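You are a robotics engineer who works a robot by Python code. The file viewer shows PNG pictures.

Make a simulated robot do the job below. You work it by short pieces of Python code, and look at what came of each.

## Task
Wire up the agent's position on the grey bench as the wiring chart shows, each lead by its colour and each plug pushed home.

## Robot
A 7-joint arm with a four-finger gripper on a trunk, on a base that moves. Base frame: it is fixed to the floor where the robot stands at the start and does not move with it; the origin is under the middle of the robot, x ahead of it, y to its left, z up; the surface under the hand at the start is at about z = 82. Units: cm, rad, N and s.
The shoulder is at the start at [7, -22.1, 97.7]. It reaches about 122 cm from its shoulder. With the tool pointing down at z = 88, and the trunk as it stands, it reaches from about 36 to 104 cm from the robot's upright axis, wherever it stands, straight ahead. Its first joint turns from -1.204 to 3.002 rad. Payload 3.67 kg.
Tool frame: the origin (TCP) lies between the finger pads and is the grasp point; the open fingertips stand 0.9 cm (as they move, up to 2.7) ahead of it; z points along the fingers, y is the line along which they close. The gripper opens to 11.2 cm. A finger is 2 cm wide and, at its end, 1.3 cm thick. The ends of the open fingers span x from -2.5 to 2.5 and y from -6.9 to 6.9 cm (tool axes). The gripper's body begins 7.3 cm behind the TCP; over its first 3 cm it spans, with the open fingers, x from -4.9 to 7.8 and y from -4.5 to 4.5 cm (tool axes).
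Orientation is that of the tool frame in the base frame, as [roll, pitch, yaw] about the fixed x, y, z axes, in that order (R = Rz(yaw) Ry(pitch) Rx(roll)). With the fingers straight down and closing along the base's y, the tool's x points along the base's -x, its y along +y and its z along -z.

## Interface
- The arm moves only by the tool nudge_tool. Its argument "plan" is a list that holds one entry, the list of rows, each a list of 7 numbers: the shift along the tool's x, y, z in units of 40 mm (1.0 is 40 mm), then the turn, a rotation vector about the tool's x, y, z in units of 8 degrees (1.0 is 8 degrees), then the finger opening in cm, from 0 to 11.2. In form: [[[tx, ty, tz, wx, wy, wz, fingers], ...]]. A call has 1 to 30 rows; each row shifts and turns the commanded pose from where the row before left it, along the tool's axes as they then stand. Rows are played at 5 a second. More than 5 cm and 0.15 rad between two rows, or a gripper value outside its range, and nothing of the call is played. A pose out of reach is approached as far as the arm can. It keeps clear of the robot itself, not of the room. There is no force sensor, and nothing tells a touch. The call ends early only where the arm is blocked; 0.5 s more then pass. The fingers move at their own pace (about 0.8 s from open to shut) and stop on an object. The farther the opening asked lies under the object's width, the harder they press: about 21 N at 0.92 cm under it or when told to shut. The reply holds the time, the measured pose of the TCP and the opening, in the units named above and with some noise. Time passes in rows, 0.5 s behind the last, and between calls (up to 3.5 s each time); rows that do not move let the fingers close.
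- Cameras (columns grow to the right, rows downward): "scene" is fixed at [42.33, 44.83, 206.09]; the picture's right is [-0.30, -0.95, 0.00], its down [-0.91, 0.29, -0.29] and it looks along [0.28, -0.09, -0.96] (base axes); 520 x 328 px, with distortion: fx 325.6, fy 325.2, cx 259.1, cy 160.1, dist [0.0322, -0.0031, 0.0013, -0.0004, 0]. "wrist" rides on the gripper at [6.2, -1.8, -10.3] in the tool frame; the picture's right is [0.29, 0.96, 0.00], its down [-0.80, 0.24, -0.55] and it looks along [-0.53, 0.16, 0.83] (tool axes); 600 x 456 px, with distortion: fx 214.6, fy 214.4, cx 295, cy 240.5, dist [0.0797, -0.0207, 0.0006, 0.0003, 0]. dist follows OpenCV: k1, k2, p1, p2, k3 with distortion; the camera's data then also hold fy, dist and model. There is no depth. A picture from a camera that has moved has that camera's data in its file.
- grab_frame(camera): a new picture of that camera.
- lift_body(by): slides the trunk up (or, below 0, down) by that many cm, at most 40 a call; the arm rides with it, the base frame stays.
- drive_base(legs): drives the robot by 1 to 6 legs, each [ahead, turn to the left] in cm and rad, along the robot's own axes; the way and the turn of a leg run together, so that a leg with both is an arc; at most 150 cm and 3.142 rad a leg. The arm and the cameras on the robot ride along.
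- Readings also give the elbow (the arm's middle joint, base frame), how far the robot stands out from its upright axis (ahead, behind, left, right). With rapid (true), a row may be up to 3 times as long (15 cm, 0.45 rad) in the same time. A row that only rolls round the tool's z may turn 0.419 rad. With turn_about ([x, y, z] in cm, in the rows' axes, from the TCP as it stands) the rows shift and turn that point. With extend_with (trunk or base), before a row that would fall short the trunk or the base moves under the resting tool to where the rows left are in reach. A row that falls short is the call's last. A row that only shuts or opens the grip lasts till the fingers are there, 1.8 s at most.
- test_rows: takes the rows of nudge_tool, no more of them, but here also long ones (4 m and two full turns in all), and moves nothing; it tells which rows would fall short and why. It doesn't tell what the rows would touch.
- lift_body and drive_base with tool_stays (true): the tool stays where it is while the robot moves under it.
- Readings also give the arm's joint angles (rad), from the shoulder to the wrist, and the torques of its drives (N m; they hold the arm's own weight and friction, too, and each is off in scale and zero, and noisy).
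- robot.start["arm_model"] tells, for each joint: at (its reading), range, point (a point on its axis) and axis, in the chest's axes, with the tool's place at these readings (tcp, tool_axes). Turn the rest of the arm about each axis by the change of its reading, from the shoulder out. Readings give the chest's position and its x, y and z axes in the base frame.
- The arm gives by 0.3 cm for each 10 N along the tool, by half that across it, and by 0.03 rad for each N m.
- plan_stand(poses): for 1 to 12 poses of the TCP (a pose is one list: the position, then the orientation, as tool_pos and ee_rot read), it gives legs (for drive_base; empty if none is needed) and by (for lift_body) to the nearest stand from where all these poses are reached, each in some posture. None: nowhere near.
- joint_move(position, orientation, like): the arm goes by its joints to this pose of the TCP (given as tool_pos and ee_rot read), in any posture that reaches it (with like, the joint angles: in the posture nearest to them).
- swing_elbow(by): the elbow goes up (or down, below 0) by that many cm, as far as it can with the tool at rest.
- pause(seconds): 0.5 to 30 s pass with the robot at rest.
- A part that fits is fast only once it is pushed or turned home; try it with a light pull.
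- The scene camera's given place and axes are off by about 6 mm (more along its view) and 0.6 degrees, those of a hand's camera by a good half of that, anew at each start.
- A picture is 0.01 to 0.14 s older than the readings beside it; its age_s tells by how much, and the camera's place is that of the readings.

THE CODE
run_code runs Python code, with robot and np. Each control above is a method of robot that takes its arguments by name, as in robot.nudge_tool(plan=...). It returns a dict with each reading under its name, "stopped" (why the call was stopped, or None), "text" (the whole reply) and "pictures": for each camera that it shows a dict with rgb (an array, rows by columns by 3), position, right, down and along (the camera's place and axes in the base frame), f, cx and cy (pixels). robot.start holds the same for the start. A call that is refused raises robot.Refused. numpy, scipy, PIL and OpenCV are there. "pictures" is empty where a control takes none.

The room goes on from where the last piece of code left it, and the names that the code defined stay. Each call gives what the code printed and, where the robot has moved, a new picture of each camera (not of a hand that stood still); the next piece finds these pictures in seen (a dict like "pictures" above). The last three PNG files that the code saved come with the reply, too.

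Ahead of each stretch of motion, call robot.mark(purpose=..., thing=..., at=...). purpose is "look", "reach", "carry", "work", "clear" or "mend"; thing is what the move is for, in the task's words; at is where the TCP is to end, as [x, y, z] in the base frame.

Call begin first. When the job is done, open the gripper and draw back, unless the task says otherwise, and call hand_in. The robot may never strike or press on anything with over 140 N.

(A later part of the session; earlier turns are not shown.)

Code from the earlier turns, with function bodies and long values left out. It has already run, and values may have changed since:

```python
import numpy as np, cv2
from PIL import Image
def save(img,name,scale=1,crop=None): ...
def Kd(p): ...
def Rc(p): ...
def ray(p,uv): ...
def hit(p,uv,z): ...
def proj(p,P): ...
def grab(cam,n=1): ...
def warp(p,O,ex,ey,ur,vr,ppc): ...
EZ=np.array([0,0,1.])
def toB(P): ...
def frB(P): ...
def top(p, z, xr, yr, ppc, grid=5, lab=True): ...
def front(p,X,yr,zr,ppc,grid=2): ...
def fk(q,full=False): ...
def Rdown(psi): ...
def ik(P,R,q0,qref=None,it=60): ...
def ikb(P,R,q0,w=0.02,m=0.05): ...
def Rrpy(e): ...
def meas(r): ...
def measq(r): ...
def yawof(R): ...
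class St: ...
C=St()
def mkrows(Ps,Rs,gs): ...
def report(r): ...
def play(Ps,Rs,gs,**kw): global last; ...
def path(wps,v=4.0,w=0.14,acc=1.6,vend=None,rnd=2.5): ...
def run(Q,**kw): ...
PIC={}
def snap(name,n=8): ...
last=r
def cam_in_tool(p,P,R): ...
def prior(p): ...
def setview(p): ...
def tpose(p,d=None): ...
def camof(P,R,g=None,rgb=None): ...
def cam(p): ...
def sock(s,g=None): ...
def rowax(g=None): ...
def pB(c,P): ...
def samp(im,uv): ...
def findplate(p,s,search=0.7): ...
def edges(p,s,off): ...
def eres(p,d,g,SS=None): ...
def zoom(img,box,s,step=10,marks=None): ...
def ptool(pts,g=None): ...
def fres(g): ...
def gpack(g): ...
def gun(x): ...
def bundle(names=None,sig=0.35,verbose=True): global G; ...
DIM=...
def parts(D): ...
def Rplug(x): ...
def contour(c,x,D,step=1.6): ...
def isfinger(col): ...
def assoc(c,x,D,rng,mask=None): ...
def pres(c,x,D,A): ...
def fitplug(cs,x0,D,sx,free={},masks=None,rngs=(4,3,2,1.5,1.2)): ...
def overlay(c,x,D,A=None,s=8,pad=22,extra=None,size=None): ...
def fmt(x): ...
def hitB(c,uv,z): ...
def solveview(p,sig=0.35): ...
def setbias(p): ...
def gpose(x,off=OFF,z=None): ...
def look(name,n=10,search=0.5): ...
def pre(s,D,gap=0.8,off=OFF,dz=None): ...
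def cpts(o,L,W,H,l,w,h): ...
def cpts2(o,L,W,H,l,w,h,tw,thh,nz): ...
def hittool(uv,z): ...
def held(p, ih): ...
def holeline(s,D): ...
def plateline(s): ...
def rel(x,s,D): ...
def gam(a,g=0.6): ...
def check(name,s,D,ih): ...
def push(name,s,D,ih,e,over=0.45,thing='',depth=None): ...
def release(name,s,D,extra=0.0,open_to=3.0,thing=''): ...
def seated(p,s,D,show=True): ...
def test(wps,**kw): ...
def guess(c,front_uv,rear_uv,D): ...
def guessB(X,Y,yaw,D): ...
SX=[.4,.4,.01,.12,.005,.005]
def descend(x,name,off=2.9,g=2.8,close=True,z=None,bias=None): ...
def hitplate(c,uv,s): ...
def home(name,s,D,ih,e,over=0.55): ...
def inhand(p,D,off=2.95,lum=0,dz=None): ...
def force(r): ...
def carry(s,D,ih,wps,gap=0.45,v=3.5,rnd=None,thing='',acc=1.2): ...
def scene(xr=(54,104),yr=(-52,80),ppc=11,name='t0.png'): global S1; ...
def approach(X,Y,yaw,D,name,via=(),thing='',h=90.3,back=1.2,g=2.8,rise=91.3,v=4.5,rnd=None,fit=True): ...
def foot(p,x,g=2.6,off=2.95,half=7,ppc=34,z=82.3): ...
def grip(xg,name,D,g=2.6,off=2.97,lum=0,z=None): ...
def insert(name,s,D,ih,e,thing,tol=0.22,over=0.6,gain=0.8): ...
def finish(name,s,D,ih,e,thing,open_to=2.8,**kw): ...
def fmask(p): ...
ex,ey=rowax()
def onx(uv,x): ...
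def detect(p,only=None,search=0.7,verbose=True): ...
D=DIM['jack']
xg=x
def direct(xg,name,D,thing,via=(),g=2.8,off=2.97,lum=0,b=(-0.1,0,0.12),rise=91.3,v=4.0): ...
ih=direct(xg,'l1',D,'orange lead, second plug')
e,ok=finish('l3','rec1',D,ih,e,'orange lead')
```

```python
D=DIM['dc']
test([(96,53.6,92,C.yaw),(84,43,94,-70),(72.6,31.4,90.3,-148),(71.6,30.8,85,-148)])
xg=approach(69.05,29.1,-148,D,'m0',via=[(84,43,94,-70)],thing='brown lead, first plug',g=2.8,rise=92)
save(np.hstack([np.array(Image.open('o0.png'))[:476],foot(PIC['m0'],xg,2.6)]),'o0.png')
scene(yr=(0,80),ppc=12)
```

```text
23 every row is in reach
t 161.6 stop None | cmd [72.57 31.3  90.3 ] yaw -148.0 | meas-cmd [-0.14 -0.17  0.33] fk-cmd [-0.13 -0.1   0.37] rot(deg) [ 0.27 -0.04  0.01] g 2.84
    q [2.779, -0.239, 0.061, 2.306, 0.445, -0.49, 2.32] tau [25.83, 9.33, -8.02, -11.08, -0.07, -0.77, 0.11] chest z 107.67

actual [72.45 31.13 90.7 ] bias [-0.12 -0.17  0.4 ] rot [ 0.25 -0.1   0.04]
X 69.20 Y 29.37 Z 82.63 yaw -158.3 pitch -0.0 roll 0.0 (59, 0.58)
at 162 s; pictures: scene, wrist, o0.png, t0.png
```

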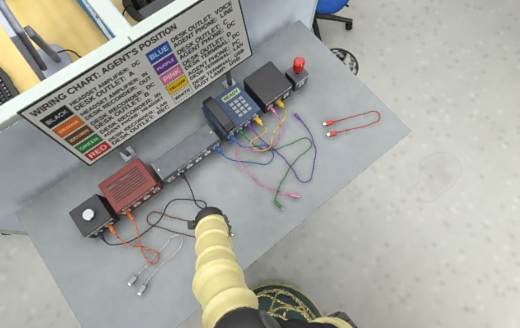

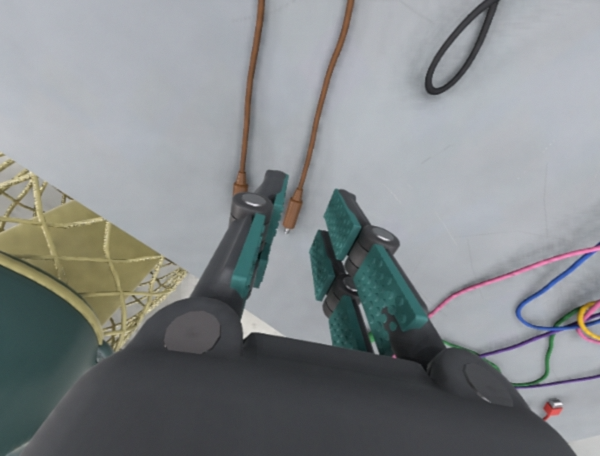

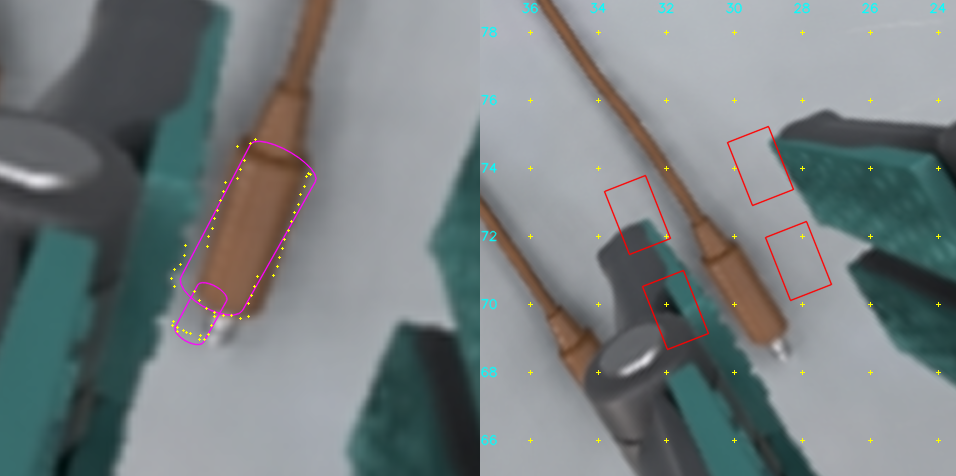

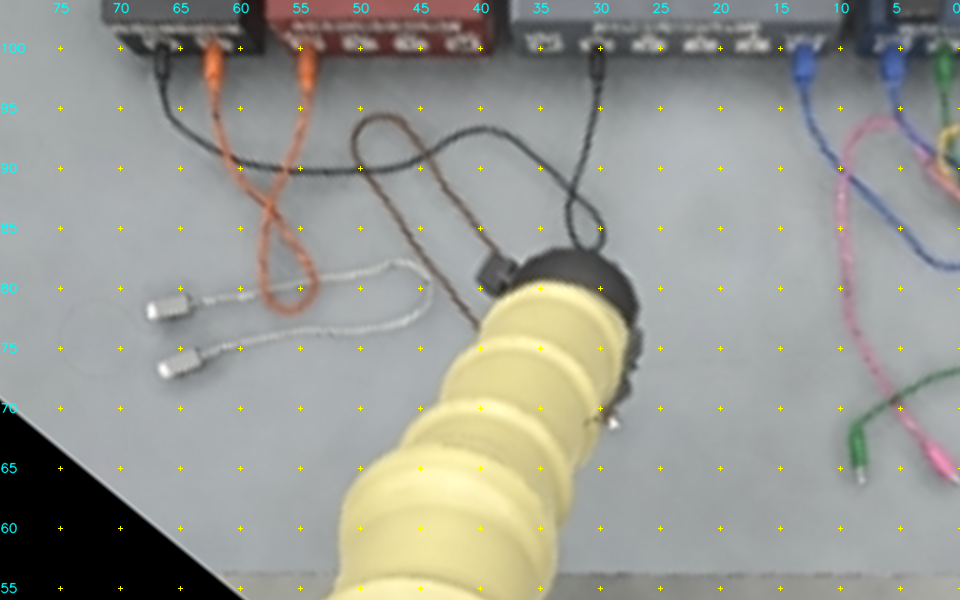

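```python
def refit(name,x,D,rngs=(2.5,2,1.5,1.2),g=2.6):
    p=PIC[name]; c=cam(p); x,_,q,As=fitplug([c],x,D,SX,masks=[fmask(p)],rngs=rngs); print(fmt(x),q)
    save(np.hstack([overlay(c,x,D,As[0],pad=15)[:476],foot(p,x,g)]),'o0.png'); return x
xg=refit('m0',guessB(69.15,28.95,-149,D),D)
```

```text
X 69.42 Y 29.13 Z 82.63 yaw -147.4 pitch -0.1 roll 0.0 (55, 0.2)
at 162 s; pictures: o0.png
```

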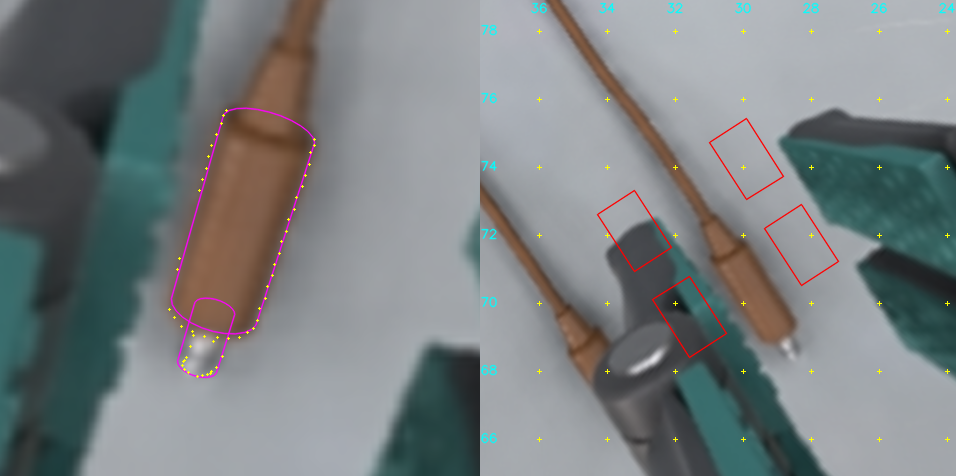

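```python
def grip(xg,name,D,g=2.6,off=2.97,lum=0,z=None):
    p=descend(xg,name,off=off,g=g,z=z,bias=np.r_[C.b[:2]*0.6,0.06+0.4*C.b[2]]); return inhand(p,D,off,lum)
ih=grip(xg,'m1',D)
B0=np.array([-0.05,-0.02,0.14])
if 1.15<last['gripper_width']<1.4 and 2.75<-ih[0]<3.25 and ih[2]<2.56:
    r=carry('B',D,ih,[(C.P[0]+0.3,C.P[1]+0.1,90,-145),(78,25,94,-70),(86.5,24.8,91,-5)],rnd=[2.5,4,2.5],v=3.8,thing='brown lead, first plug to outlet B')
    e=check('m2','B',D,ih)
```

```text
t 163.4 stop None | cmd [72.   30.84 84.69] yaw -147.4 | meas-cmd [ 0.01 -0.08  0.22] fk-cmd [-0.18 -0.1   0.22] rot(deg) [0.17 0.11 0.03] g 1.28
    q [2.658, -0.208, 0.07, 2.325, 0.463, -0.351, 2.286] tau [27.75, 8.41, -7.4, -9.11, 0.0, -0.79, 0.21] chest z 107.77

actual [71.89 30.71 84.93] bias [-0.11 -0.13  0.24] rot [0.21 0.13 0.01]
in hand [-2.99 -0.01  2.3   0.    0.  ] [-3.01 -2.99 -2.99 -2.99]
t 168.9 stop None | cmd [95.03 25.9  87.29] yaw -0.5 | meas-cmd [0.13 0.07 0.17] fk-cmd [0.16 0.1  0.2 ] rot(deg) [0.09 0.06 0.2 ] g 1.28
    q [2.37, 0.307, 0.351, 1.761, -0.667, -0.796, 0.557] tau [40.89, -2.65, 4.08, -12.39, 0.22, -0.77, 0.21] chest z 107.73
rec2(-0.05,-0.00;20) rec3(-0.05,-0.00;20) rec4(-0.00,-0.00;20) C(-0.05,-0.00;12) D(-0.05,-0.00;20)
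actual [95.21 25.96 87.51] bias [0.18 0.06 0.21] rot [0.05 0.03 0.16]
tip-socket [-0.22  0.1   0.07] yaw -0.4
at 169 s; pictures: scene, wrist, z0.png, o0.png
```

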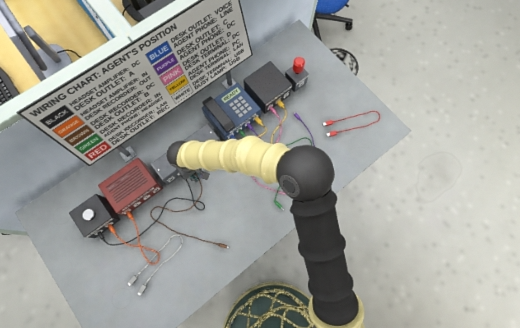

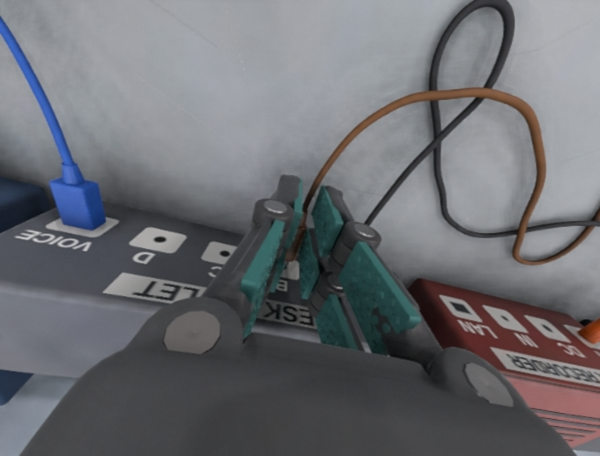

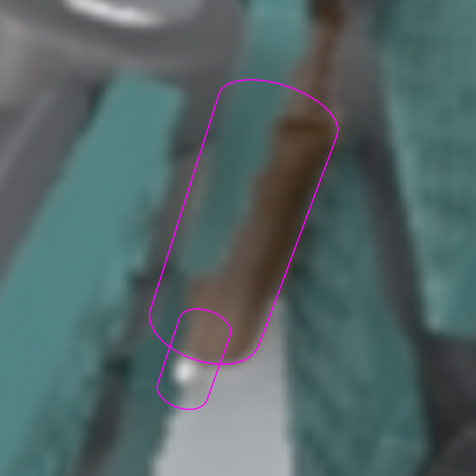

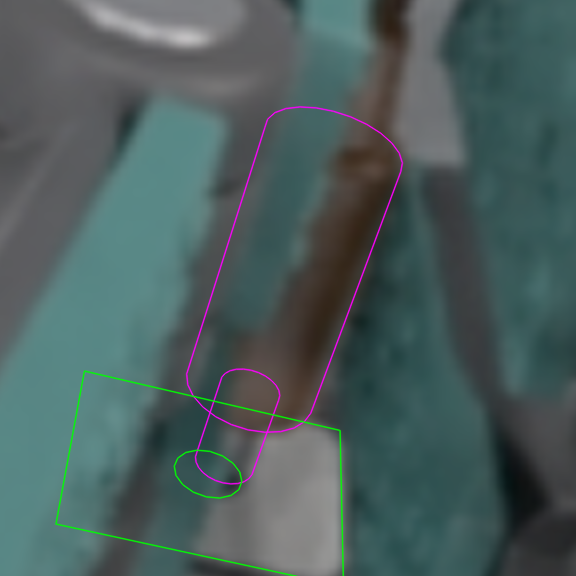

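```python
e,ok=finish('m3','B',D,ih,e,'brown lead')
scene(yr=(0,80),ppc=12)
```

```text
t 169.8 stop None | cmd [95.67 25.81 87.24] yaw -0.5 | meas-cmd [-0.13 -0.    0.2 ] fk-cmd [-0.15  0.13  0.28] rot(deg) [0.32 0.17 0.48] g 1.28
    q [2.365, 0.309, 0.353, 1.751, -0.665, -0.801, 0.545] tau [41.02, -2.74, 4.81, -15.62, -0.55, -0.47, 0.22] chest z 107.73
rec2(0.15,-0.00;20) rec3(0.10,-0.00;20) rec4(0.10,-0.00;20) C(-0.00,-0.00;12) D(-0.00,0.05;20)
actual [95.58 25.81 87.44] bias [-0.1   0.    0.21] rot [0.21 0.12 0.37]
tip-socket [ 0.14 -0.02 -0.  ] yaw -0.2
force 0.9
NOT ENTERED
at 170 s; pictures: scene, wrist, o0.png, t0.png
```

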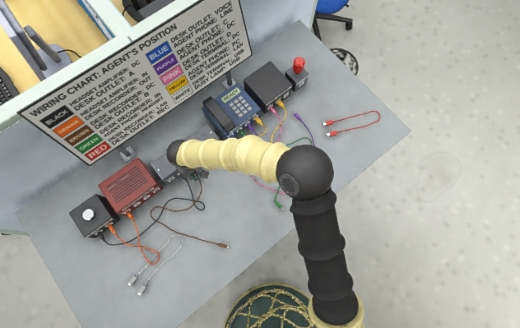

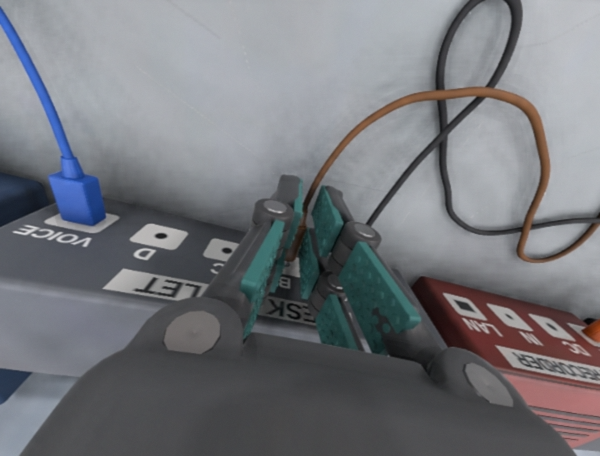

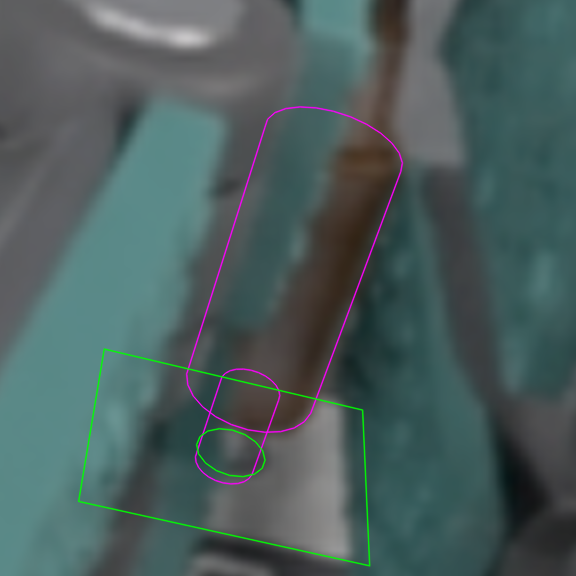

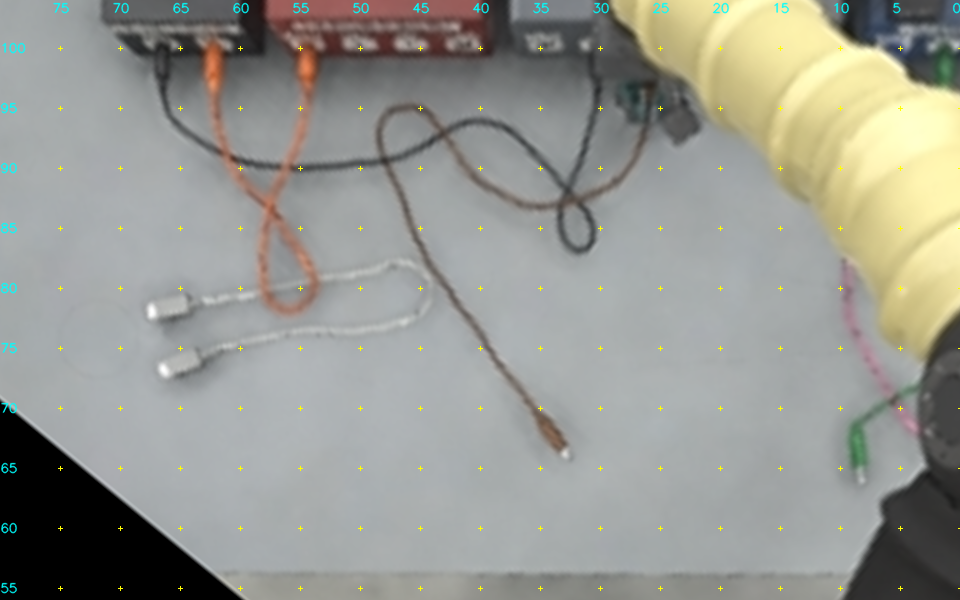

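```python
def insert(name,s,D,ih,e,thing,tol=0.25,over=0.62,gain=0.8):
    robot.mark(purpose='work',thing=thing,at=[float(v) for v in frB(C.P+ex*(D['l']-e[0]))])
    if np.hypot(e[1],e[2])>tol and e[0]<-0.25:
        P0=C.P-gain*(e[1]*ey+e[2]*EZ); T=-e[0]-0.17
        run([(*(P0+ex*T*0.5),C.yaw,C.g),(*(P0+ex*T),C.yaw,C.g)]); e=check(name+'a',s,D,ih)
    P0=C.P-gain*(e[1]*ey+e[2]*EZ); T=-e[0]+0.45+max(0,C.b[0]); s1=max(0,-e[0]-0.12)
    r=run([(*(P0+ex*q),C.yaw,C.g) for q in ([s1*.5] if s1>0.25 else [])+[s1,(s1+T)/2,T]]); e=check(name+'b',s,D,ih); print('force %.1f'%force(r))
    if e[0]<0.12 or force(r)>8: print('NOT ENTERED'); return e,False
    e=home(name+'c',s,D,ih,e,over); return e,e[0]>D['l']-0.2
e=home('m3c','B',D,ih,e,0.62)
if e[0]>D['l']-0.2: o=release('m3r','B',D,open_to=2.8,thing='brown lead, first plug')
```

```text
t 170.9 stop None | cmd [97.01 25.8  87.24] yaw -0.5 | meas-cmd [-0.82  0.05  0.24] fk-cmd [-0.8   0.12  0.22] rot(deg) [-0.03  0.8   0.08] g 1.28
    q [2.347, 0.304, 0.36, 1.717, -0.651, -0.829, 0.534] tau [43.83, -2.91, 5.88, -23.18, -1.26, 3.41, 0.01] chest z 107.68
rec2(0.10,-0.05;20) rec3(0.10,-0.05;20) rec4(0.10,-0.10;20) C(-0.05,-0.10;13) D(-0.05,-0.10;20)
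actual [96.31 25.85 87.51] bias [-0.7   0.05  0.27] rot [0.02 0.8  0.14]
tip-socket [ 0.85 -0.    0.02] yaw -0.4
push force ~16.8 N
t 172.1 stop None | cmd [96.36 25.81 87.24] yaw -0.5 | meas-cmd [-0.19  0.02  0.26] fk-cmd [-0.15  0.14  0.23] rot(deg) [ 0.09  0.23 -0.03] g 2.86
    q [2.356, 0.302, 0.353, 1.73, -0.654, -0.812, 0.541] tau [40.52, -3.22, 4.84, -12.94, 0.15, -0.8, 0.18] chest z 107.71
rec2(0.25,-0.10;20) rec3(0.25,-0.10;20) rec4(0.20,-0.10;20) D(-0.05,-0.15;20)
actual [96.31 25.82 87.52] bias [-0.05  0.02  0.28] rot [ 0.01  0.22 -0.01]
seated B gap -0.01 dy 0.00 (56, 0.23)
at 172 s; pictures: scene, wrist, o0.png
```

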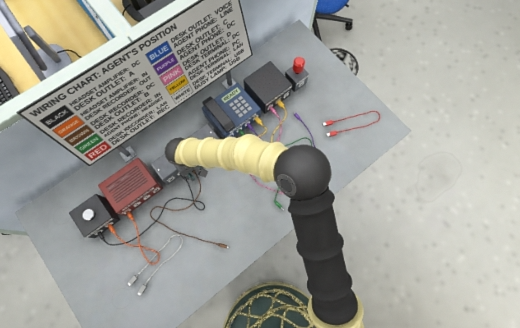

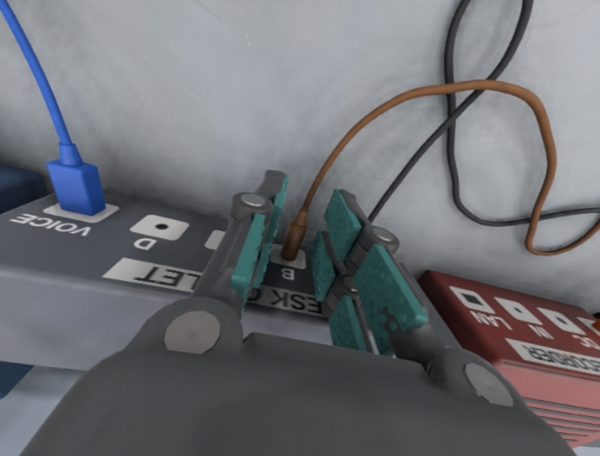

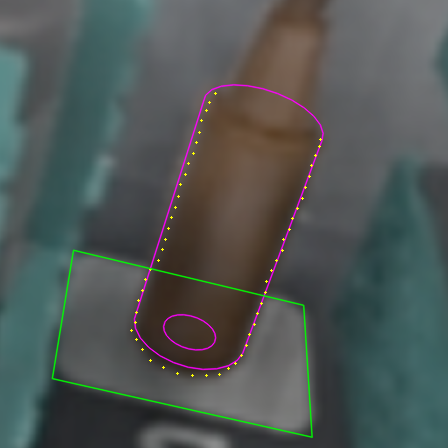

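```python
def approach(X,Y,yaw,D,name,via=(),thing='',h=90.0,back=1.0,g=2.9,rise=91.5,v=4.5,rnd=None,fg=2.6):
    x=guessB(X,Y,yaw,D); t=gpose(x,2.95+back,h); t[:2]+=0.25*np.array([-np.sin(x[3]),np.cos(x[3])])*-1
    robot.mark(purpose='reach',thing=thing,at=[float(v) for v in frB(gpose(x))])
    W=[(C.P[0]-0.7,C.P[1],rise,C.yaw,C.g)]+list(via)+[(*t,yaw,g)]
    run(path(W,v=v,w=0.145,acc=1.5,rnd=rnd or [2]+[5]*len(via)))
    look(name); return refit(name,x,D,rngs=(4,3,2,1.5,1.2),g=fg)
xg=approach(67.1,33.0,-144,D,'n0',via=[(83,30,94,-70)],thing='brown lead, second plug',rise=92.5)
```

```text
t 176.6 stop None | cmd [70.15 35.52 90.  ] yaw -144.0 | meas-cmd [-0.07 -0.02  0.29] fk-cmd [ 0.08 -0.02  0.32] rot(deg) [-0.03 -0.02  0.02] g 2.86
    q [2.806, -0.26, 0.169, 2.337, 0.429, -0.459, 2.365] tau [22.67, 12.54, -6.79, -9.83, -0.07, -0.89, 0.13] chest z 107.87

actual [70.15 35.45 90.32] bias [ 0.   -0.07  0.32] rot [-0.01 -0.08 -0.03]
X 66.79 Y 33.14 Z 82.63 yaw -144.4 pitch -0.1 roll -0.0 (42, 0.2)
at 177 s; pictures: scene, wrist, o0.png
```

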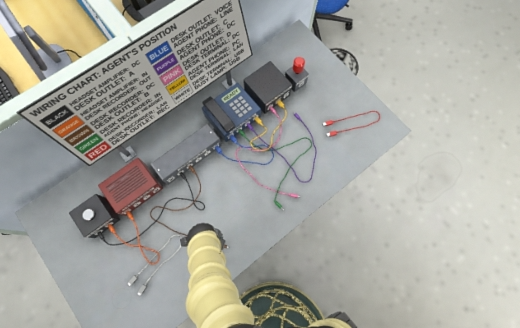

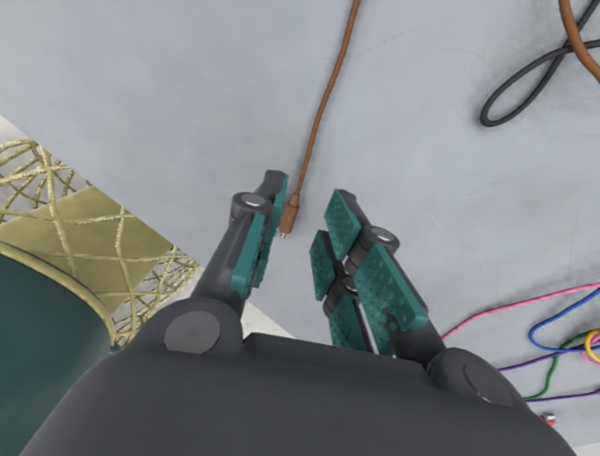

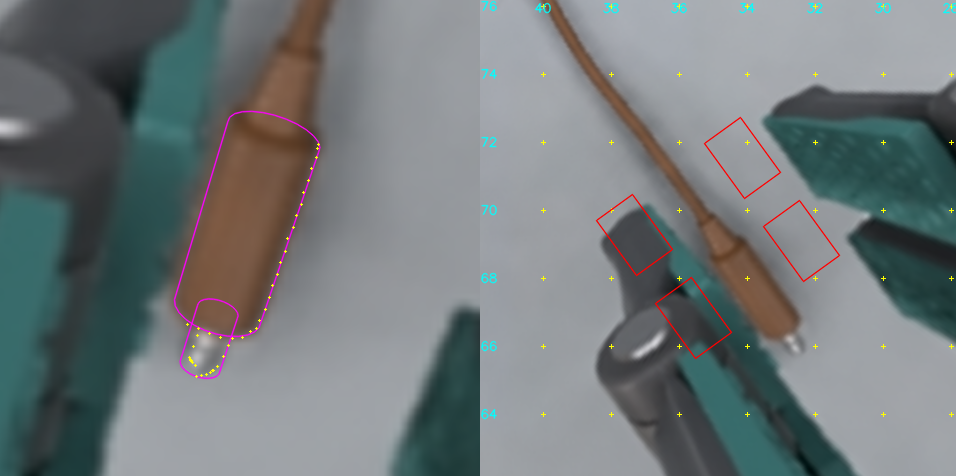

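```python
def good(ih,D): return abs(last['gripper_width']-D['W']-0.1)<0.14 and 2.75<-ih[0]<3.25 and ih[2]<D.get('dzmax',2.56)
ih=grip(xg,'n1',D)
B0=np.array([-0.03,-0.03,0.2])
if good(ih,D):
    r=carry('rec2',D,ih,[(C.P[0]+0.3,C.P[1]+0.1,90.5,-142),(79,38,95,-75),(87,48.5,91.5,-5)],rnd=[2.5,4,2.5],v=3.8,thing='brown lead, second plug to recorder DC')
    e=check('n2','rec2',D,ih)
```

```text
t 178.4 stop None | cmd [69.2  34.91 84.72] yaw -144.4 | meas-cmd [-0.14 -0.    0.32] fk-cmd [-0.09  0.14  0.37] rot(deg) [0.13 0.17 0.06] g 1.3
    q [2.697, -0.243, 0.175, 2.367, 0.463, -0.325, 2.335] tau [24.89, 11.43, -6.53, -8.39, 0.18, -0.75, 0.1] chest z 107.87

actual [69.12 34.97 85.01] bias [-0.08  0.06  0.29] rot [ 0.18  0.17 -0.01]
in hand [-2.89 -0.01  2.39  0.    0.  ] [-2.89 -2.89 -2.89 -2.89]
t 183.7 stop None | cmd [95.32 49.39 87.32] yaw -0.5 | meas-cmd [-0.01  0.03  0.06] fk-cmd [-0.31  0.04  0.02] rot(deg) [ 0.15 -0.12 -0.03] g 1.3
    q [2.293, 0.012, 0.546, 1.634, -0.571, -0.824, 0.785] tau [41.72, 8.17, 5.06, -13.12, 0.24, -0.7, 0.15] chest z 107.72
amp1(0.15,0.05;11) rec4(0.15,0.05;20) REC(0.15,0.05;17)
actual [95.24 49.33 87.32] bias [-0.08 -0.06 -0.  ] rot [ 0.09 -0.12 -0.03]
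tip-socket [-0.49 -0.02 -0.19] yaw -0.6
at 184 s; pictures: scene, wrist, z0.png, o0.png
```

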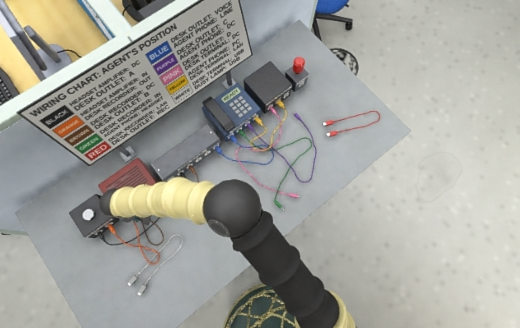

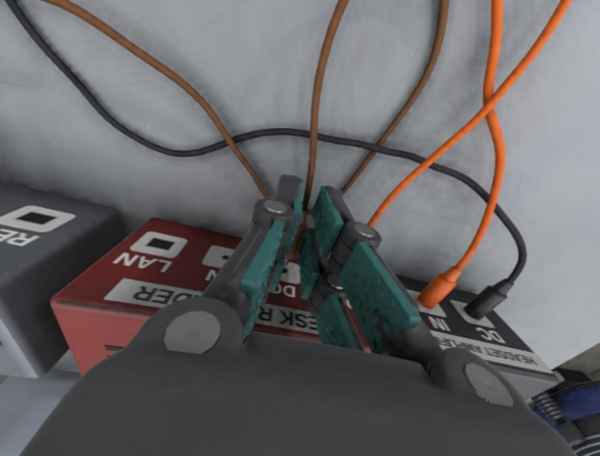

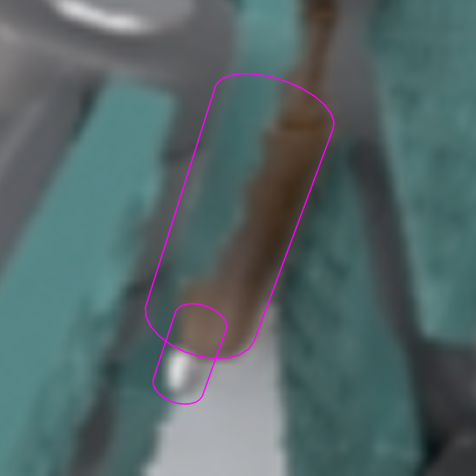

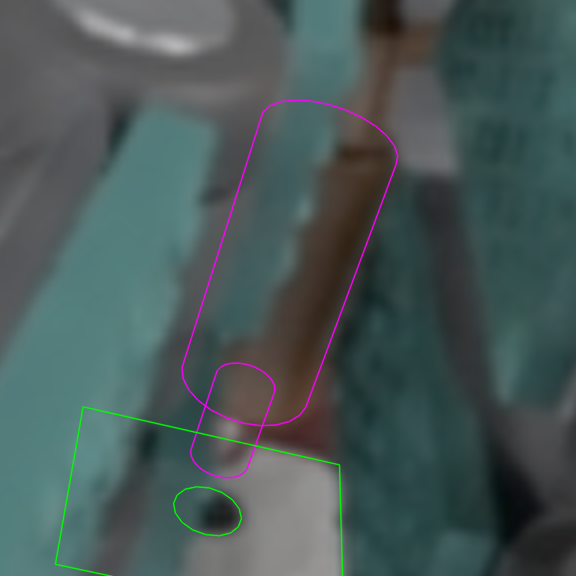

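```python
e,ok=finish('n3','rec2',D,ih,e,'brown lead')
scene(yr=(-40,80),ppc=11)
```

```text
t 185.0 stop None | cmd [96.26 49.4  87.47] yaw -0.5 | meas-cmd [-0.18 -0.06  0.08] fk-cmd [-0.32  0.05  0.03] rot(deg) [-0.03 -0.06 -0.03] g 1.3
    q [2.283, 0.01, 0.546, 1.606, -0.564, -0.845, 0.773] tau [43.38, 9.58, 5.81, -15.61, -0.45, 0.37, 0.11] chest z 107.64
amp1(0.20,-0.15;11) amp2(0.15,-0.15;10) rec4(-0.00,-0.15;20) REC(-0.05,-0.15;16)
actual [96.06 49.36 87.61] bias [-0.21 -0.04  0.13] rot [-0.01  0.05 -0.15]
tip-socket [ 0.31 -0.    0.09] yaw -0.7
force 4.4
t 186.0 stop None | cmd [97.29 49.39 87.47] yaw -0.5 | meas-cmd [-0.77  0.03  0.18] fk-cmd [-0.81  0.14  0.2 ] rot(deg) [-0.14  0.52 -0.14] g 1.3
    q [2.271, 0.01, 0.548, 1.581, -0.557, -0.866, 0.757] tau [46.82, 10.32, -0.08, -25.34, -2.33, 2.84, 0.34] chest z 107.72
amp1(0.15,-0.05;11) amp2(0.10,-0.05;10) rec4(0.05,-0.00;20) REC(0.05,-0.05;15)
actual [96.61 49.35 87.63] bias [-0.68 -0.04  0.16] rot [-0.05  0.58 -0.12]
tip-socket [ 0.85 -0.01  0.08] yaw -0.6
push force ~14.4 N
t 186.9 stop None | cmd [96.64 49.4  87.47] yaw -0.5 | meas-cmd [-0.13  0.08  0.2 ] fk-cmd [-0.07  0.03  0.16] rot(deg) [ 0.09 -0.    0.37] g 2.74
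    q [2.279, 0.01, 0.546, 1.593, -0.562, -0.85, 0.757] tau [41.67, 8.48, 3.78, -15.18, -0.04, -0.77, 0.01] chest z 107.68
amp1(0.10,-0.00;10) amp2(0.15,-0.00;10) rec4(-0.00,-0.00;20) REC(-0.00,-0.05;15)
actual [96.59 49.4  87.65] bias [-0.05  0.01  0.18] rot [ 0.05 -0.01  0.4 ]
seated rec2 gap -0.02 dy -0.00 (50, 0.19)
at 187 s; pictures: scene, wrist, o0.png, t0.png
```

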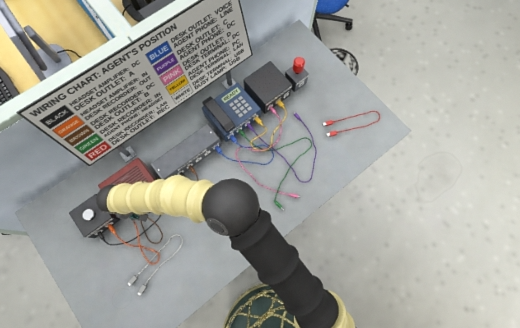

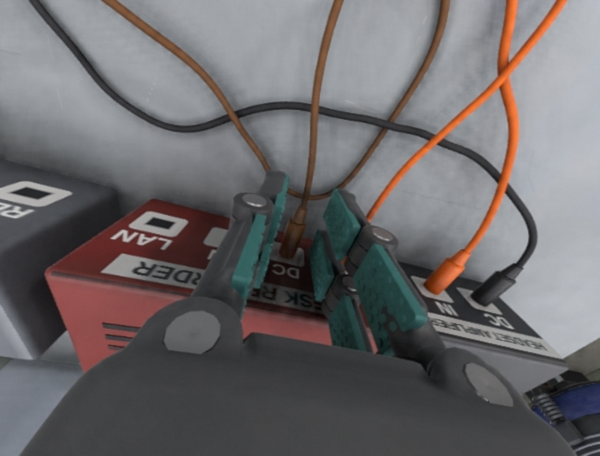

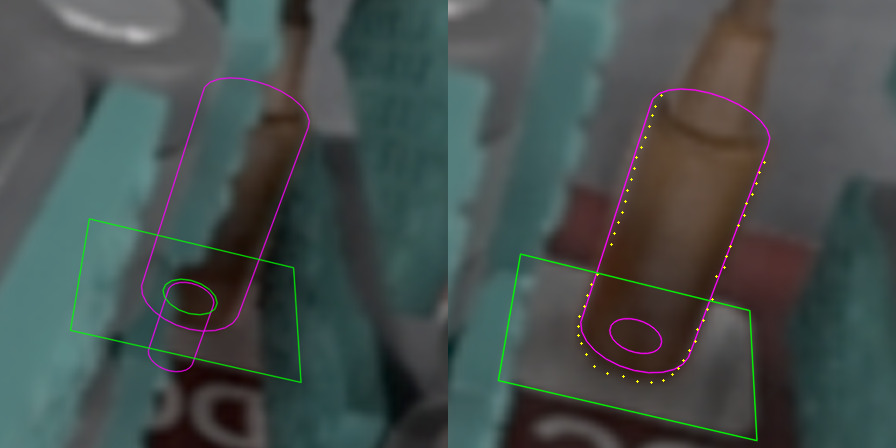

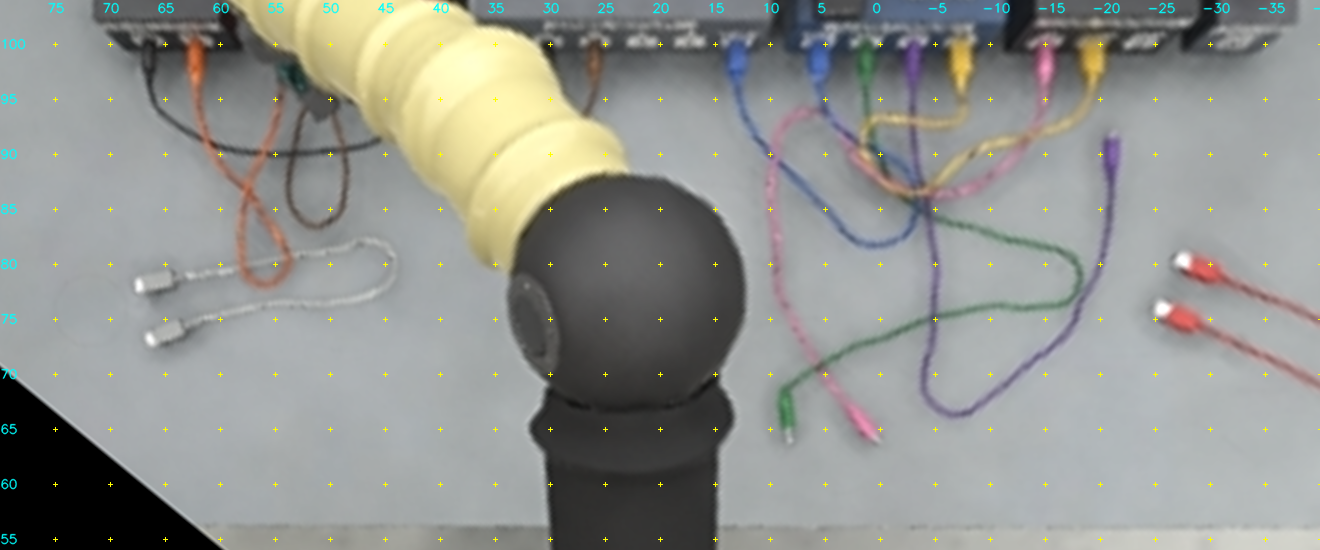

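```python
D=DIM['jack']
test([(96,49.4,92,C.yaw),(82,30,95,90),(69.2,8.9,90,186),(68.2,8.8,85,186)])
test([(96,49.4,92,C.yaw),(82,30,95,-90),(69.2,8.9,90,-174),(68.2,8.8,85,-174)])
```

```text
27 every row is in reach
26 every row is in reach
at 187 s; pictures: scene, wrist
```

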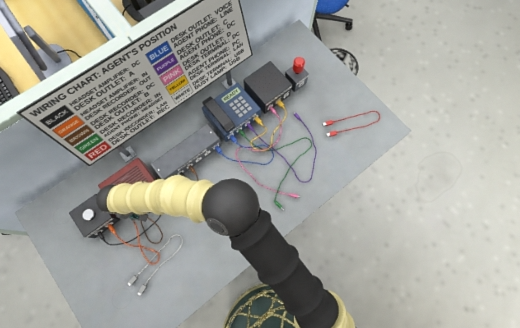

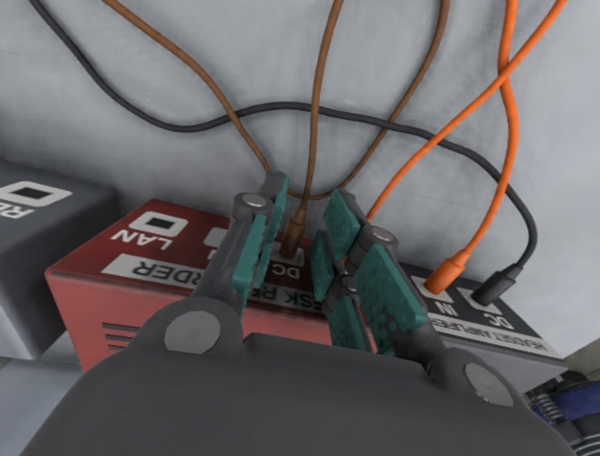

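```python
xg=approach(65.3,8.6,186,D,'p0',via=[(82,30,95,90)],thing='green lead, second plug',rise=92.5)
```

```text
t 192.6 stop None | cmd [69.2   9.26 90.  ] yaw -174.0 | meas-cmd [-0.04  0.15  0.21] fk-cmd [0.03 0.1  0.15] rot(deg) [0.15 0.02 0.05] g 2.74
    q [2.618, 1.26, 0.524, 2.342, -1.389, -1.37, -2.347] tau [18.18, -23.13, 10.75, -6.97, 0.16, -0.56, 0.1] chest z 107.53

actual [69.16  9.38 90.19] bias [-0.04  0.12  0.19] rot [ 0.14 -0.01  0.04]
X 65.34 Y 8.61 Z 82.63 yaw 186.2 pitch -0.0 roll 0.0 (67, 0.17)
at 193 s; pictures: scene, wrist, o0.png
```

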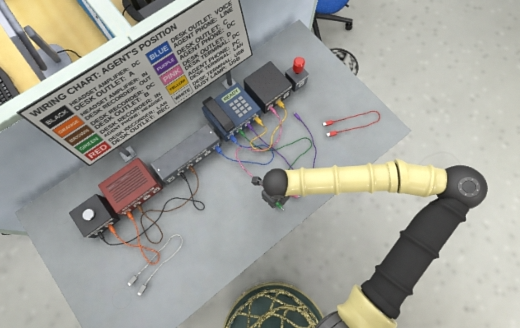

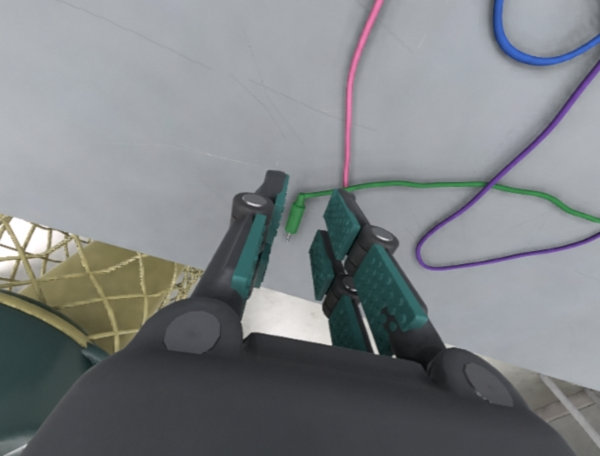

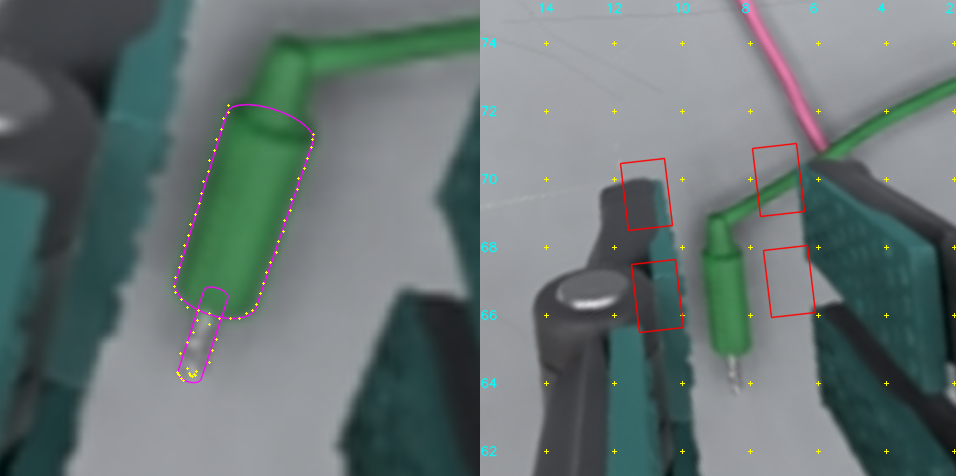

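```python
robot.mark(purpose='work',thing='green lead, swing the second plug into line with its lead',at=[float(v) for v in frB([66.5,13.5,85])])
b=np.array([-0.03,0.07,0.14]); t=gpose(xg,0.0)-b
Q=path([(t[0],t[1],87.5,186.2,2.6),(*t,186.2,2.6)],v=2.2,acc=1.0,vend=0.45,rnd=1.5); Q=np.vstack([Q,Q[-1],np.r_[Q[-1,:4],0.6]]); run(Q)
E0=xg[:2]-3.7*np.array([np.cos(xg[3]),np.sin(xg[3])]); E1=E0+1.6*np.array([np.cos(np.radians(120)),np.sin(np.radians(120))]); rows=[]
for s in np.linspace(0,1,10)[1:]:
    a=186.2+(121-186.2)*s; E=E0+(E1-E0)*s
    rows.append((*(E+3.7*np.array([np.cos(np.radians(a)),np.sin(np.radians(a))])-b[:2]),t[2]+0.3*np.sin(np.pi*s),a,0.6))
rows+=[rows[-1],rows[-1][:4]+(2.6,)]
run(rows); p=look('p1'); P,R=tpose(p)
xg=refit('p1',guessB(P[0],P[1],121,D),D,rngs=(4,3,2,1.5,1.2))
```

```text
t 194.8 stop None | cmd [65.37  8.54 84.77] yaw -173.8 | meas-cmd [0.03 0.17 0.32] fk-cmd [0.1  0.08 0.22] rot(deg) [0.26 0.09 0.2 ] g 1.27
    q [2.621, 1.372, 0.435, 2.421, -1.524, -1.375, -2.325] tau [15.69, -24.1, 10.86, -4.51, -0.07, -0.67, 0.24] chest z 107.53
t 197.7 stop None | cmd [66.34 13.5  84.77] yaw 121.0 | meas-cmd [0.15 0.14 0.35] fk-cmd [0.06 0.08 0.22] rot(deg) [ 0.15 -0.02 -0.03] g 2.56
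    q [2.506, 1.182, 0.497, 2.431, -1.492, -1.222, -1.063] tau [20.49, -20.05, 9.07, -3.53, 0.13, -0.63, 0.2] chest z 107.94

actual [66.47 13.54 85.02] bias [0.13 0.04 0.25] rot [ 0.13 -0.05 -0.02]
X 66.49 Y 13.80 Z 82.63 yaw 119.0 pitch -0.0 roll 0.0 (77, 0.35)
at 198 s; pictures: scene, wrist, o0.png
```

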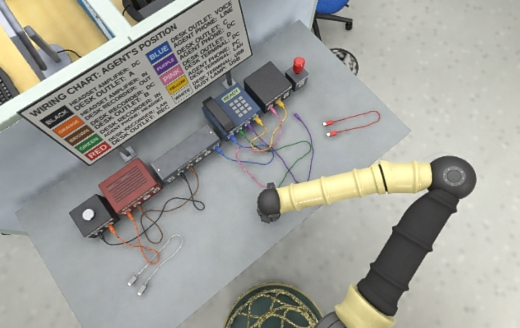

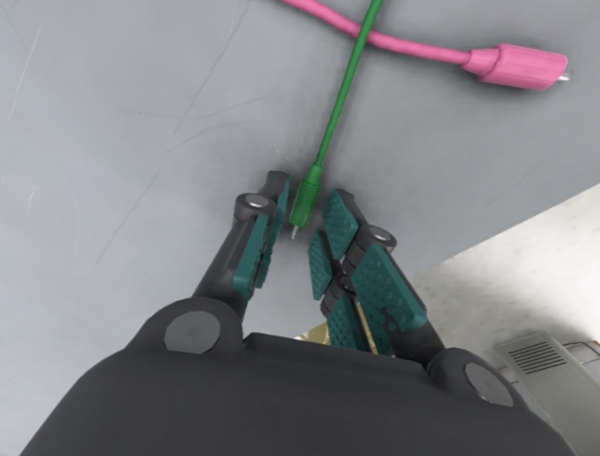

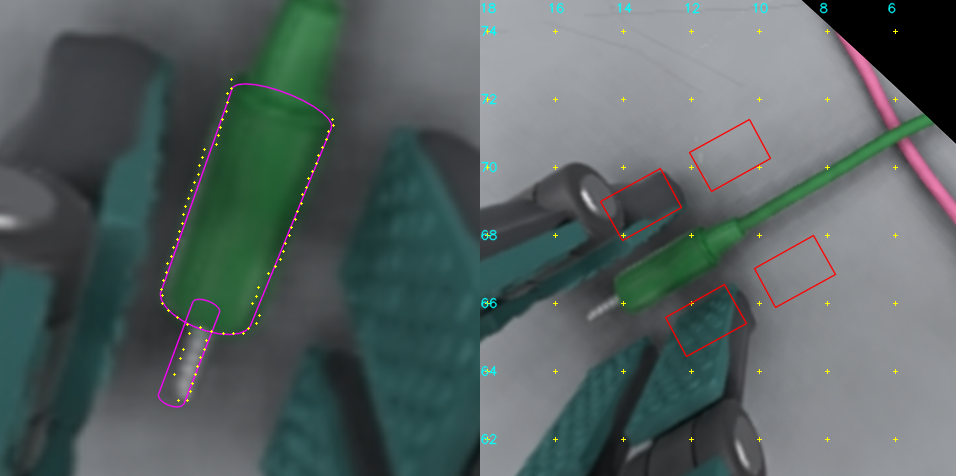

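```python
robot.mark(purpose='reach',thing='green lead, second plug',at=[float(v) for v in frB(gpose(xg))])
t=gpose(xg,2.97)-np.r_[C.b[:2]*0.7,0.18]
Q=path([(*t,120,2.6)],v=1.5,acc=0.8,vend=0.4); Q=np.vstack([Q,Q[-1],np.r_[Q[-1,:4],0.2]]); run(Q)
p=look('p2'); ih=inhand(p,D)
if good(ih,D):
    robot.mark(purpose='carry',thing='green lead, second plug to recorder IN',at=[float(v) for v in frB(pre('rec3',D))])
    run(path([(C.P[0]+0.2,C.P[1]+0.5,90,118),(73,26,93.5,75),(84,40,92,25)],v=3.2,acc=1.2,rnd=[2.5,5]))
    p=look('p3'); scene(yr=(-40,80),ppc=11)
```

```text
t 199.2 stop None | cmd [67.84 11.17 84.73] yaw 120.0 | meas-cmd [ 0.04 -0.03  0.09] fk-cmd [ 0.19 -0.05  0.27] rot(deg) [-0.3   0.06 -0.01] g 1.27
    q [2.525, 1.215, 0.48, 2.384, -1.491, -1.253, -1.114] tau [18.31, -22.3, 11.49, -4.97, 0.04, -0.59, 0.32] chest z 107.85

actual [67.96 11.11 84.88] bias [ 0.11 -0.06  0.15] rot [-0.3  -0.03  0.  ]
in hand [-2.96 -0.01  2.25  0.    0.  ] [-2.97 -2.95 -2.95 -2.97]
t 202.7 stop None | cmd [84. 40. 92.] yaw 25.0 | meas-cmd [-0.11  0.04  0.35] fk-cmd [0.06 0.05 0.53] rot(deg) [0.06 0.22 0.11] g 1.27
    q [2.365, 0.384, 0.728, 1.986, -0.956, -0.948, 0.628] tau [36.31, 0.42, 8.58, -10.85, -0.01, -0.56, 0.24] chest z 107.82
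rec2(-0.05,-0.00;10) REC(-0.05,-0.00;20) A(-0.05,-0.00;15) B(-0.05,-0.00;13)
actual [84.01 40.1  92.41] bias [0.01 0.1  0.41] rot [0.07 0.2  0.15]
at 203 s; pictures: scene, wrist, z0.png, t0.png
```

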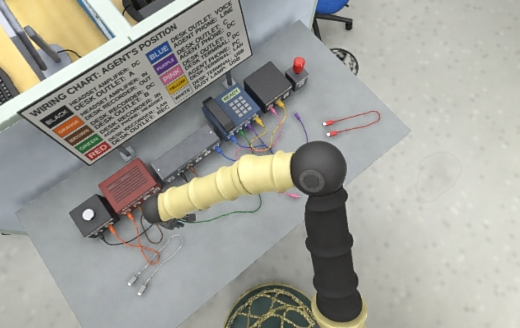

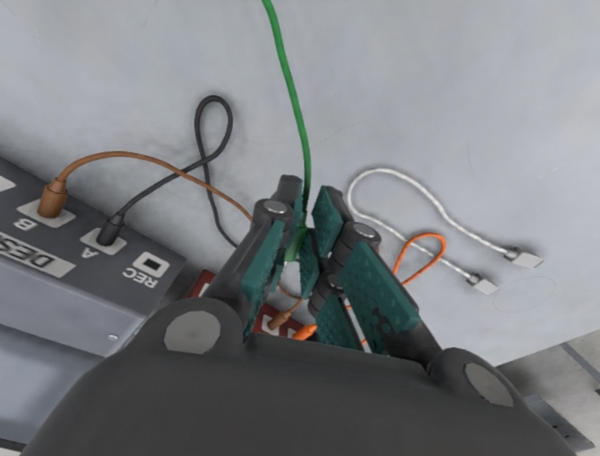

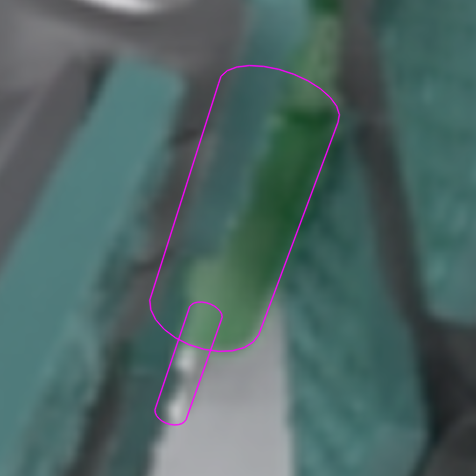

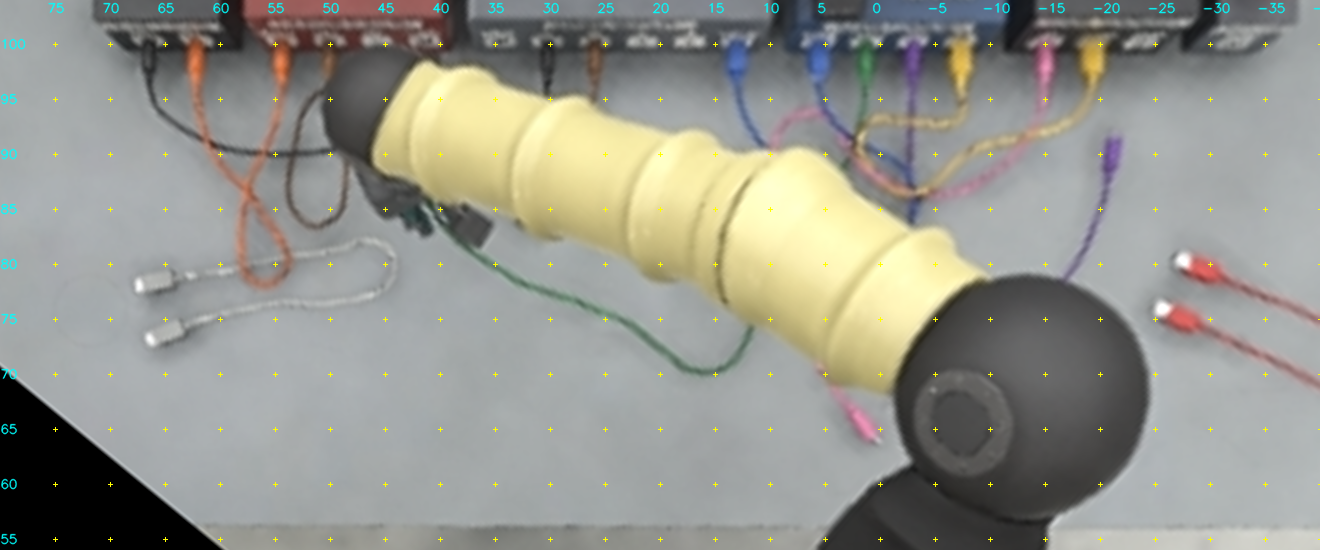

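```python
B0=np.array([0.0,0.03,0.28])
r=carry('rec3',D,ih,[(88,44.5,89,3)],rnd=[2],v=3.0,thing='green lead, second plug to recorder IN')
e=check('p4','rec3',D,ih)
```

```text
t 204.6 stop None | cmd [94.68 45.13 87.1 ] yaw -0.5 | meas-cmd [-0.    0.09  0.18] fk-cmd [-0.16  0.05  0.15] rot(deg) [ 0.03 -0.17  0.31] g 1.27
    q [2.225, 0.197, 0.679, 1.688, -0.843, -0.916, 0.923] tau [43.82, 4.4, 9.19, -12.05, 0.1, -0.61, 0.06] chest z 107.63
amp1(-0.05,-0.00;11) amp2(-0.05,-0.00;10) REC(-0.00,-0.00;20) A(0.05,0.05;13)
actual [94.64 45.22 87.3 ] bias [-0.05  0.09  0.2 ] rot [ 0.   -0.11  0.3 ]
tip-socket [-0.49  0.08 -0.07] yaw -0.2
at 205 s; pictures: scene, wrist, o0.png
```

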